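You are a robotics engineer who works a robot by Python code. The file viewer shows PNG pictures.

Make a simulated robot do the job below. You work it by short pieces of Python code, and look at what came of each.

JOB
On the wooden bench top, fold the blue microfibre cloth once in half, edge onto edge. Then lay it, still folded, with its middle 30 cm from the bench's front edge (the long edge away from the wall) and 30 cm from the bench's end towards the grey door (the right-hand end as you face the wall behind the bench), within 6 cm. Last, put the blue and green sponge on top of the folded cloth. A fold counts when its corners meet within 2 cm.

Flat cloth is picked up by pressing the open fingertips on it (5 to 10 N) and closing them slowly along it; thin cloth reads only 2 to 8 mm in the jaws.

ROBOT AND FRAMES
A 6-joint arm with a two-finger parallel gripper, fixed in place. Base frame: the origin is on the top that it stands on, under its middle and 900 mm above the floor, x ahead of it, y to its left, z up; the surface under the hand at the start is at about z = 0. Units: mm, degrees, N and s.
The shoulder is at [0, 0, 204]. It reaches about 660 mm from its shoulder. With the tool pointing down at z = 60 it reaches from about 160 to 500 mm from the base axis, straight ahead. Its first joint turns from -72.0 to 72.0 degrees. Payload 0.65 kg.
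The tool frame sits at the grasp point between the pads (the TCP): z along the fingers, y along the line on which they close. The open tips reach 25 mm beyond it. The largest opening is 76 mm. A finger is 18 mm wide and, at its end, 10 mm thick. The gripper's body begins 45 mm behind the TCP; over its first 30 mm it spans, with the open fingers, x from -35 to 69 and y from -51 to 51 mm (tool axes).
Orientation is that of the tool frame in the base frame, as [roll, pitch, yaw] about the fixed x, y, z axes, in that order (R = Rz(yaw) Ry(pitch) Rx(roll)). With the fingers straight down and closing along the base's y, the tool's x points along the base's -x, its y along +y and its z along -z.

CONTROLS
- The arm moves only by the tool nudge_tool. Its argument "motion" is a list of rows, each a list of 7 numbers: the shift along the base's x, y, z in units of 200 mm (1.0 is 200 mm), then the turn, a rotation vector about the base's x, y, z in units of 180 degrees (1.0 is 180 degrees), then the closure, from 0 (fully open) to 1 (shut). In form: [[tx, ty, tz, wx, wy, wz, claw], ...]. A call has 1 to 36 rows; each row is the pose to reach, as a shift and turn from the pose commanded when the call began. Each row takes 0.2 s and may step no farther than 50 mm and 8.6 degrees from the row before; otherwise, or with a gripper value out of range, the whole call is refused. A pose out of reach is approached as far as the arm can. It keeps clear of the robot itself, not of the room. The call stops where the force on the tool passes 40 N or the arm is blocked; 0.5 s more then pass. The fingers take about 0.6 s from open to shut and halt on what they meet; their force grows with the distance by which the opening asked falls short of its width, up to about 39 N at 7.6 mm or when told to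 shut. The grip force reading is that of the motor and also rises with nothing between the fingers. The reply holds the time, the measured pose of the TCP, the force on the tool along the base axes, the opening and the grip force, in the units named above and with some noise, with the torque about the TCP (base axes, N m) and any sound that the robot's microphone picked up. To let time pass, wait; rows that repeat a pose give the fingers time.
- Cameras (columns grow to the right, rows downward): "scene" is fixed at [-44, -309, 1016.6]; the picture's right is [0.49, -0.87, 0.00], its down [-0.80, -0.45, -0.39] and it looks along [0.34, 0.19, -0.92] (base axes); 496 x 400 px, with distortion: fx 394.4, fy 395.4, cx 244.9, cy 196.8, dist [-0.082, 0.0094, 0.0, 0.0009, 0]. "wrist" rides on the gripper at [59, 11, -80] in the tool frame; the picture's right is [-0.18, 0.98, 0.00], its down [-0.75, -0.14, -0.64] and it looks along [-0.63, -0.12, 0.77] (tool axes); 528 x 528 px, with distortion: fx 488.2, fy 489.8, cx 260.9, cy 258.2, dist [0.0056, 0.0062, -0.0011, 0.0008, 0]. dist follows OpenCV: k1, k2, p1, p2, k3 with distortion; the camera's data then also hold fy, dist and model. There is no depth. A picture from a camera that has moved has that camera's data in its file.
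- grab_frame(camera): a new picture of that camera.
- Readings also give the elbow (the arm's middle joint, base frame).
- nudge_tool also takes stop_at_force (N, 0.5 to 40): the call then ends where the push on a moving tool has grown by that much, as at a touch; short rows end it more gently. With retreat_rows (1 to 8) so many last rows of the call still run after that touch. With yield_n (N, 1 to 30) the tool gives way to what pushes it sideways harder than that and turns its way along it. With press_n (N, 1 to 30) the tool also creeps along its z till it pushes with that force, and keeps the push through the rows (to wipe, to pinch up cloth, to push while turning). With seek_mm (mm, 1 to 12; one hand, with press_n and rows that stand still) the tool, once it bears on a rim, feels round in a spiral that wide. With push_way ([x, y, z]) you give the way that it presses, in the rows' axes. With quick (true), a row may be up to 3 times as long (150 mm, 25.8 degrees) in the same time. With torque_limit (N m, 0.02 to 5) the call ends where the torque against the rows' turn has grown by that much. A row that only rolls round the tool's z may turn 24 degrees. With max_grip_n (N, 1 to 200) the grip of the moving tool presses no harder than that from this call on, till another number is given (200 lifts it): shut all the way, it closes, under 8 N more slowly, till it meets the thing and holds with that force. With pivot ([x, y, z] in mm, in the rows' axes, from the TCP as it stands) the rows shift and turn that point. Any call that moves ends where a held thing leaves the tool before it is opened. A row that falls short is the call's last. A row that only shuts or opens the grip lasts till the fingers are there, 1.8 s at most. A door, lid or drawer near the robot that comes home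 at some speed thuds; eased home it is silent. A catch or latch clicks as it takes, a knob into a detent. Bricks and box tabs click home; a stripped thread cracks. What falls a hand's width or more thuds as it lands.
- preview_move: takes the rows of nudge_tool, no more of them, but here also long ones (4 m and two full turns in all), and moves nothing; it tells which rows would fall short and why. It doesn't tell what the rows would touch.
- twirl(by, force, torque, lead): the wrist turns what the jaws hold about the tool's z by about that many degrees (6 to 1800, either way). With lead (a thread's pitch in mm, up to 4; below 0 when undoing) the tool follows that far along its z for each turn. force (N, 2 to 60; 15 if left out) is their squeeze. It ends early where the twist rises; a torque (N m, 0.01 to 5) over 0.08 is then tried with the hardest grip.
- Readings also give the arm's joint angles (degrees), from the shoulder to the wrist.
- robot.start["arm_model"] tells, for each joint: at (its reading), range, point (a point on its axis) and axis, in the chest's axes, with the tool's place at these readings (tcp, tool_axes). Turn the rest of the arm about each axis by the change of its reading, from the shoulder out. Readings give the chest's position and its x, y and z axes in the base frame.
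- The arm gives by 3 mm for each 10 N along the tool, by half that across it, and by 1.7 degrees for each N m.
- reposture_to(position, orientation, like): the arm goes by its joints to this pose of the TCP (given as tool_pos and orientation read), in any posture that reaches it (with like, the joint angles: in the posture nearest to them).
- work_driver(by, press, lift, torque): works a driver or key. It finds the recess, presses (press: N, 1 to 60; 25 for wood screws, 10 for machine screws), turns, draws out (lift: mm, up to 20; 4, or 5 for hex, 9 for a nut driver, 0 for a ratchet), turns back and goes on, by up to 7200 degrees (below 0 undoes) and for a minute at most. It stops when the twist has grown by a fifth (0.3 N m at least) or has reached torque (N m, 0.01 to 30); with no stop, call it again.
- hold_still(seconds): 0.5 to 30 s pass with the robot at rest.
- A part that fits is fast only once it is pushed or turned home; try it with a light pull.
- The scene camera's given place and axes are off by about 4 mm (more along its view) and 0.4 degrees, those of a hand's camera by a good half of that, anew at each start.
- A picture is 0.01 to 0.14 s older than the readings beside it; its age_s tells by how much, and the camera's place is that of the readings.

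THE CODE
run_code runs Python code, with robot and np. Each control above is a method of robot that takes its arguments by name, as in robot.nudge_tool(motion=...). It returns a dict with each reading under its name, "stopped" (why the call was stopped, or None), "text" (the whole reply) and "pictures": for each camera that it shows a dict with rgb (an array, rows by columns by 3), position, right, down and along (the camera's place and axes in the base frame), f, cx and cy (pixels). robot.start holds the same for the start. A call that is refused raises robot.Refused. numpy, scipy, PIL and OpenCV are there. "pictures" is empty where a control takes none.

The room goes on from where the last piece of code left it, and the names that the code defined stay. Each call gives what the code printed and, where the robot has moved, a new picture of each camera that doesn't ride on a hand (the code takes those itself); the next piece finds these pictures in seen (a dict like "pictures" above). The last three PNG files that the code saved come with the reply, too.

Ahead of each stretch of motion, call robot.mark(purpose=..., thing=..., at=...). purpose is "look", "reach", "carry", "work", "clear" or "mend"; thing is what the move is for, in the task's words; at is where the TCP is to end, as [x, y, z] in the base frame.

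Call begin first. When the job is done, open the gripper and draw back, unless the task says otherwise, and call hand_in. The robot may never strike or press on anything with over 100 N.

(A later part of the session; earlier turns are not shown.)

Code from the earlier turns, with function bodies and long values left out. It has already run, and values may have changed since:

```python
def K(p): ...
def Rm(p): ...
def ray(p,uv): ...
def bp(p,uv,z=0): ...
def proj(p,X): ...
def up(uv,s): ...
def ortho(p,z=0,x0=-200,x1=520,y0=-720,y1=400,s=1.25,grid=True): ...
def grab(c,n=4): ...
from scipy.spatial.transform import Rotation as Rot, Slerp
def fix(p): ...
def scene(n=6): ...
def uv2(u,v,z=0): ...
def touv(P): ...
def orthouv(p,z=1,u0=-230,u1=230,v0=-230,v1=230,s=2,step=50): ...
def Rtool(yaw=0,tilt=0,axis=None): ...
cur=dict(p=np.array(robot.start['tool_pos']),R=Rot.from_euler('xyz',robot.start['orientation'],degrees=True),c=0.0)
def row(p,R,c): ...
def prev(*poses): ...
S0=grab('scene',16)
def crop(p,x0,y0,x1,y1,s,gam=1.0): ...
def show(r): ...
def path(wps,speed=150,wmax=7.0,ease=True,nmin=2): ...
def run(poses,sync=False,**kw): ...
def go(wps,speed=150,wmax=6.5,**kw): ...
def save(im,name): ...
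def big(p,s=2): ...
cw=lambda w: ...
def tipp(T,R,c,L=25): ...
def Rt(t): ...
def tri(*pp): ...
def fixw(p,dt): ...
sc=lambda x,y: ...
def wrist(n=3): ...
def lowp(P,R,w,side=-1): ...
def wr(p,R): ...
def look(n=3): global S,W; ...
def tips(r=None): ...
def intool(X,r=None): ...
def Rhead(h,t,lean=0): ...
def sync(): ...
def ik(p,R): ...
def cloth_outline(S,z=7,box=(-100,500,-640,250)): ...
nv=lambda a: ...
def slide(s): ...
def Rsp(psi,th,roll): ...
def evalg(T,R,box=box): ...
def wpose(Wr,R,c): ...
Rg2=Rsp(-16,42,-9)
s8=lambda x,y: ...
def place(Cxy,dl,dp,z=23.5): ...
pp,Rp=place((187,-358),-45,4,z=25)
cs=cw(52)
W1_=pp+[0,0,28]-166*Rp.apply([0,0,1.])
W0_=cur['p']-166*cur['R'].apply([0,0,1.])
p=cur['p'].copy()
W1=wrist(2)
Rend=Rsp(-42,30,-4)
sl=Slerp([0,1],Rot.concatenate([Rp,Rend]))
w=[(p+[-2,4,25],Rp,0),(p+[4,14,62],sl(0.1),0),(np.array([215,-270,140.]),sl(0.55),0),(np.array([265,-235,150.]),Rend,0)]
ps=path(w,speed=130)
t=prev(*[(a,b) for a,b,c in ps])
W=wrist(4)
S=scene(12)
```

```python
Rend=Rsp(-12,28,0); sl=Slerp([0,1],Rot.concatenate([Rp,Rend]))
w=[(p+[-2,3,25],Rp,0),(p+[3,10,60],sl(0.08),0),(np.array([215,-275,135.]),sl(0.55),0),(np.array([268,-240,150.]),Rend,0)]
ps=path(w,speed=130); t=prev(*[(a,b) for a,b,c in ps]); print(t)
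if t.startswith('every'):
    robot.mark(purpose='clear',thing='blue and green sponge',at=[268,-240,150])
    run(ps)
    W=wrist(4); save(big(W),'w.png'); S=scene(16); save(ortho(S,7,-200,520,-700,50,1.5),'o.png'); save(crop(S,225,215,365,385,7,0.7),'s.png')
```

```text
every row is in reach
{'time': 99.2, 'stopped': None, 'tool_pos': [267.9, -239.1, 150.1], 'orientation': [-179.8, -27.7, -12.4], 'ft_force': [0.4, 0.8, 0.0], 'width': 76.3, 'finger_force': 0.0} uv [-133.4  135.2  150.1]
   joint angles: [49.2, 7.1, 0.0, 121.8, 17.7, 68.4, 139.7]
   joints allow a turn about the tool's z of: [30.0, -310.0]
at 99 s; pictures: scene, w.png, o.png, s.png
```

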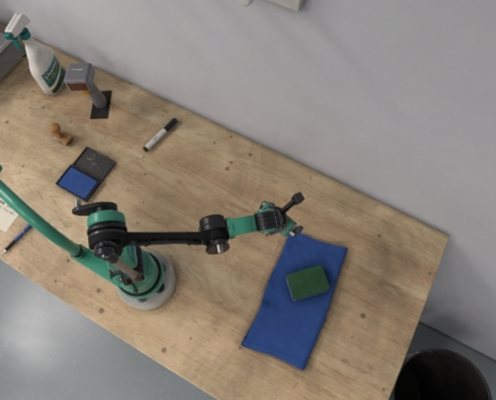

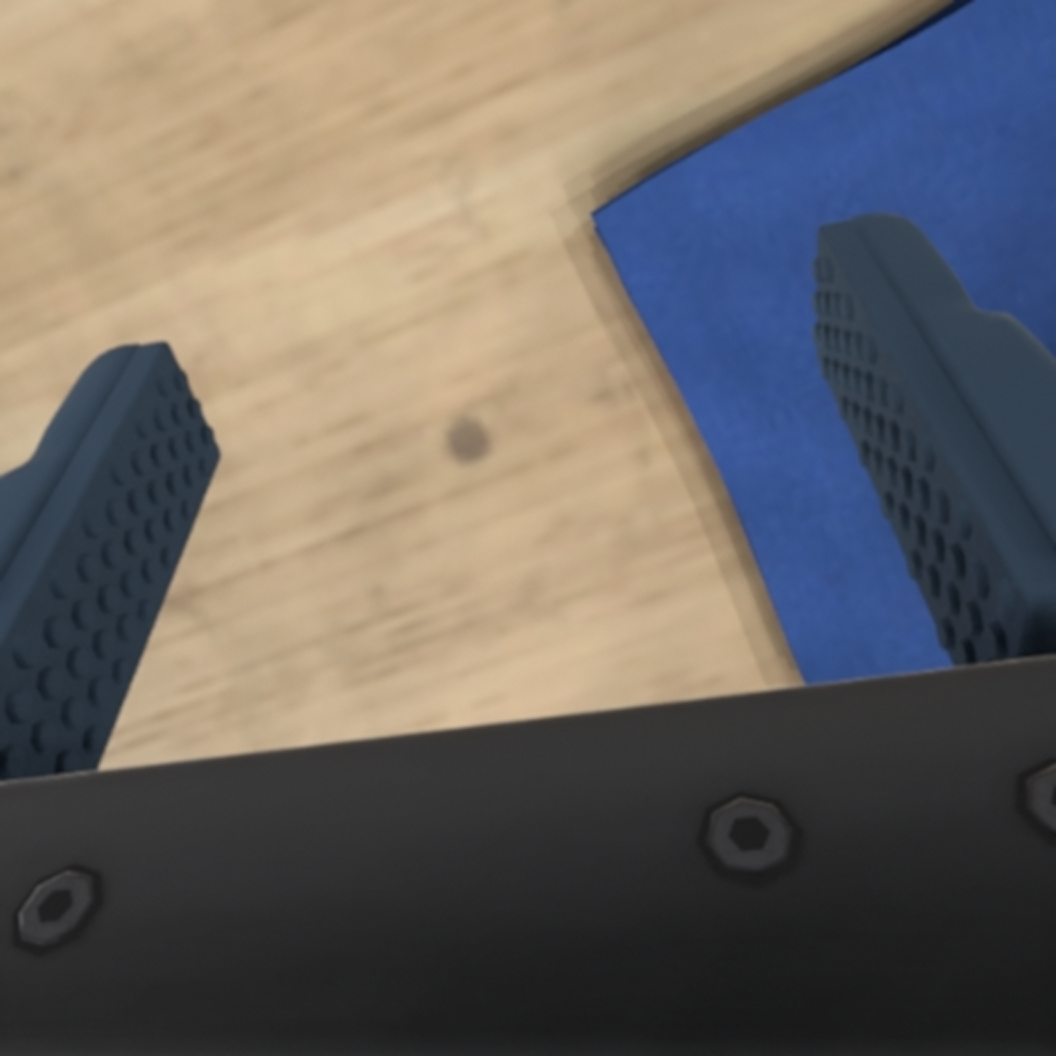

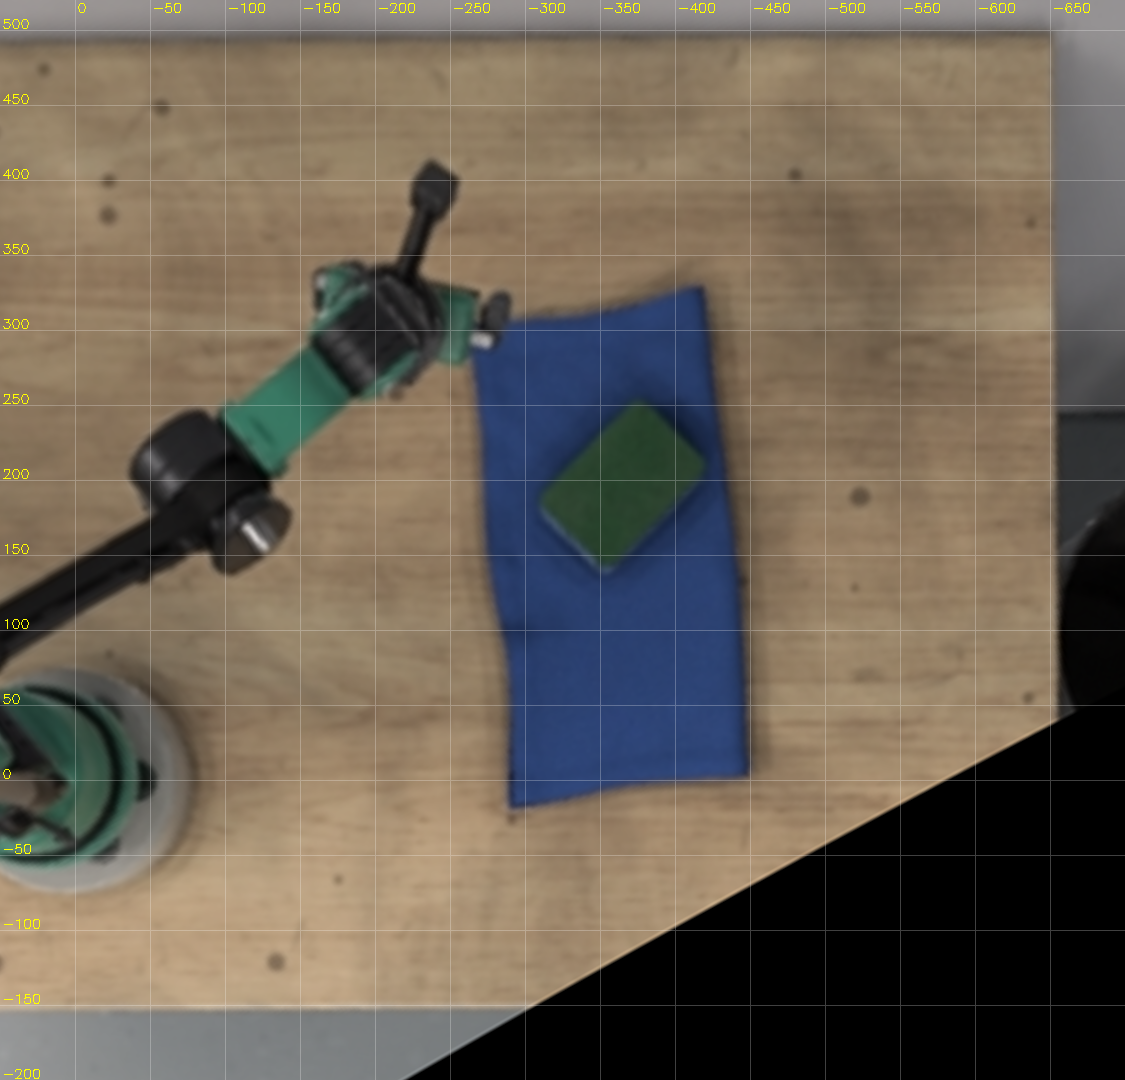

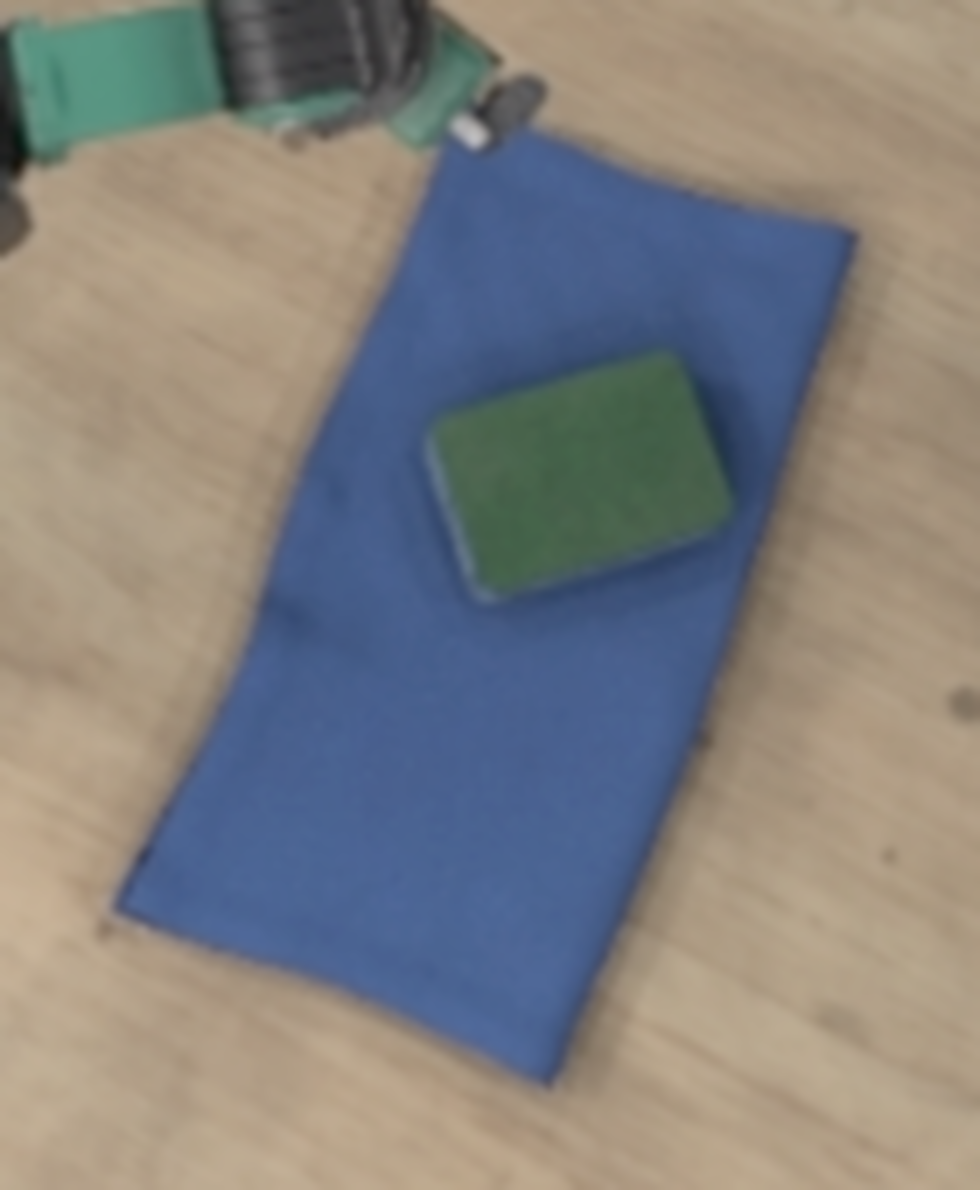

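```python
W=wrist(10); S=scene(24)
a=crop(W,275,85,335,145,12,0.6); b=crop(S,232,330,262,360,24,0.6); save(np.hstack([a,b]),'corners.png')
c,n,rect=cloth_outline(S); print(rect,'from front',rect[0][0]+152.5,'from end',rect[0][1]+656.5)
save(np.hstack([crop(S0,0,0,200,270,3),crop(S,0,0,200,270,3)]),'others.png')
```

```text
((161.96923828125, -351.25390625), (342.9560546875, 174.6409149169922), 7.125016689300537) from front 314.46923828125 from end 305.24609375
at 99 s; pictures: corners.png, others.png
```

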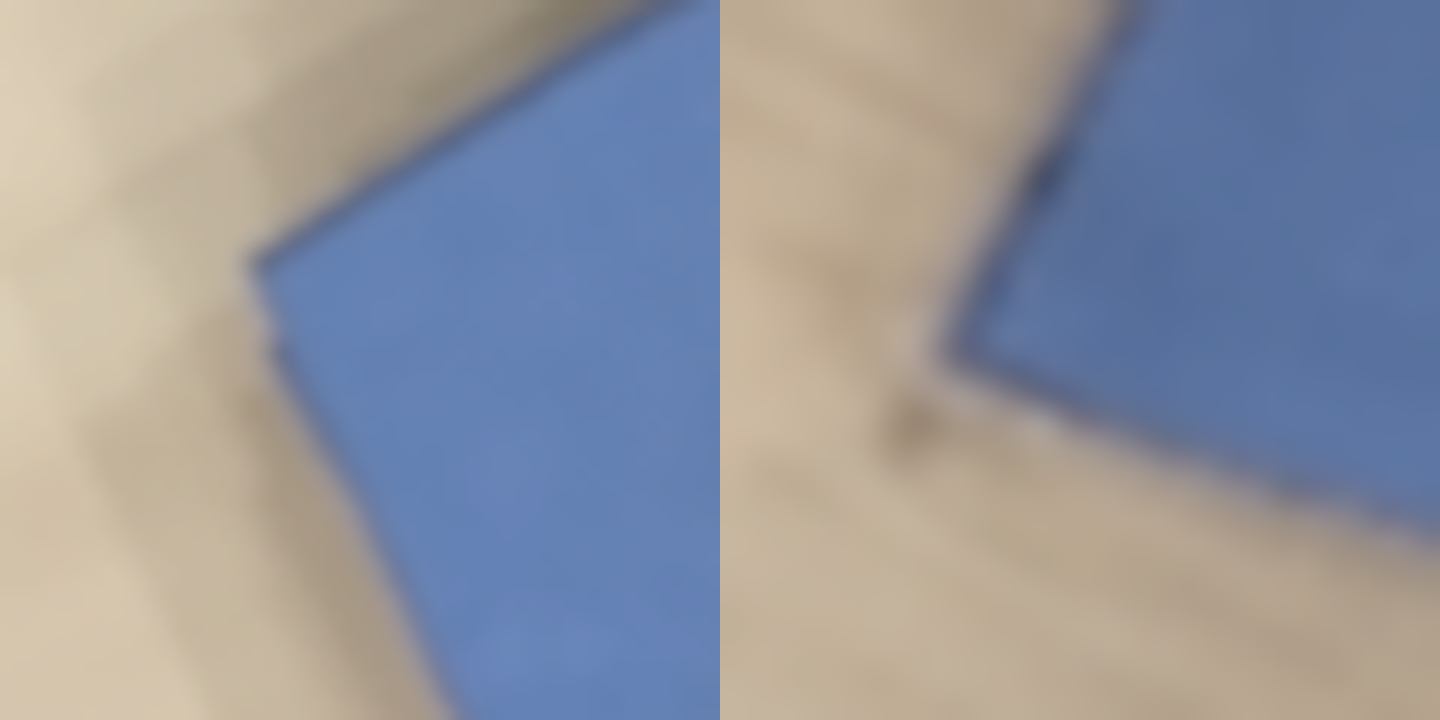

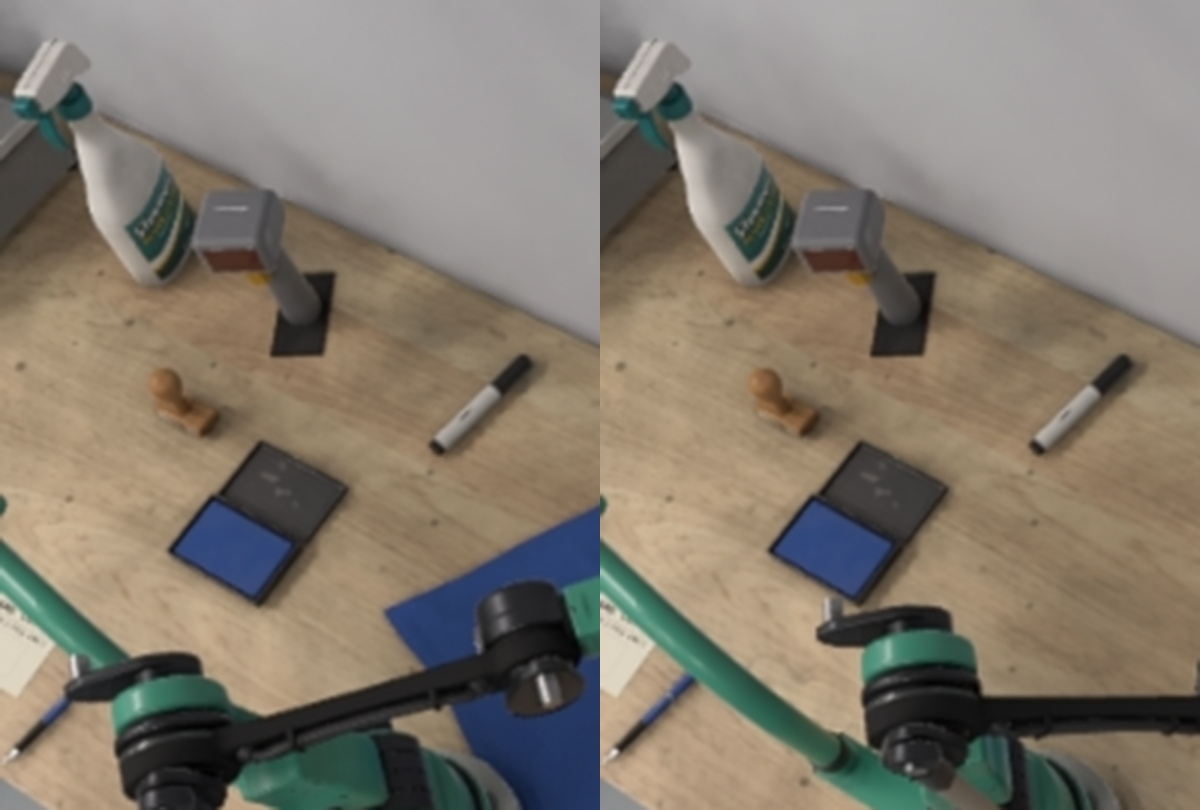

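Request:
hand_in()

```text
Handed in.
```

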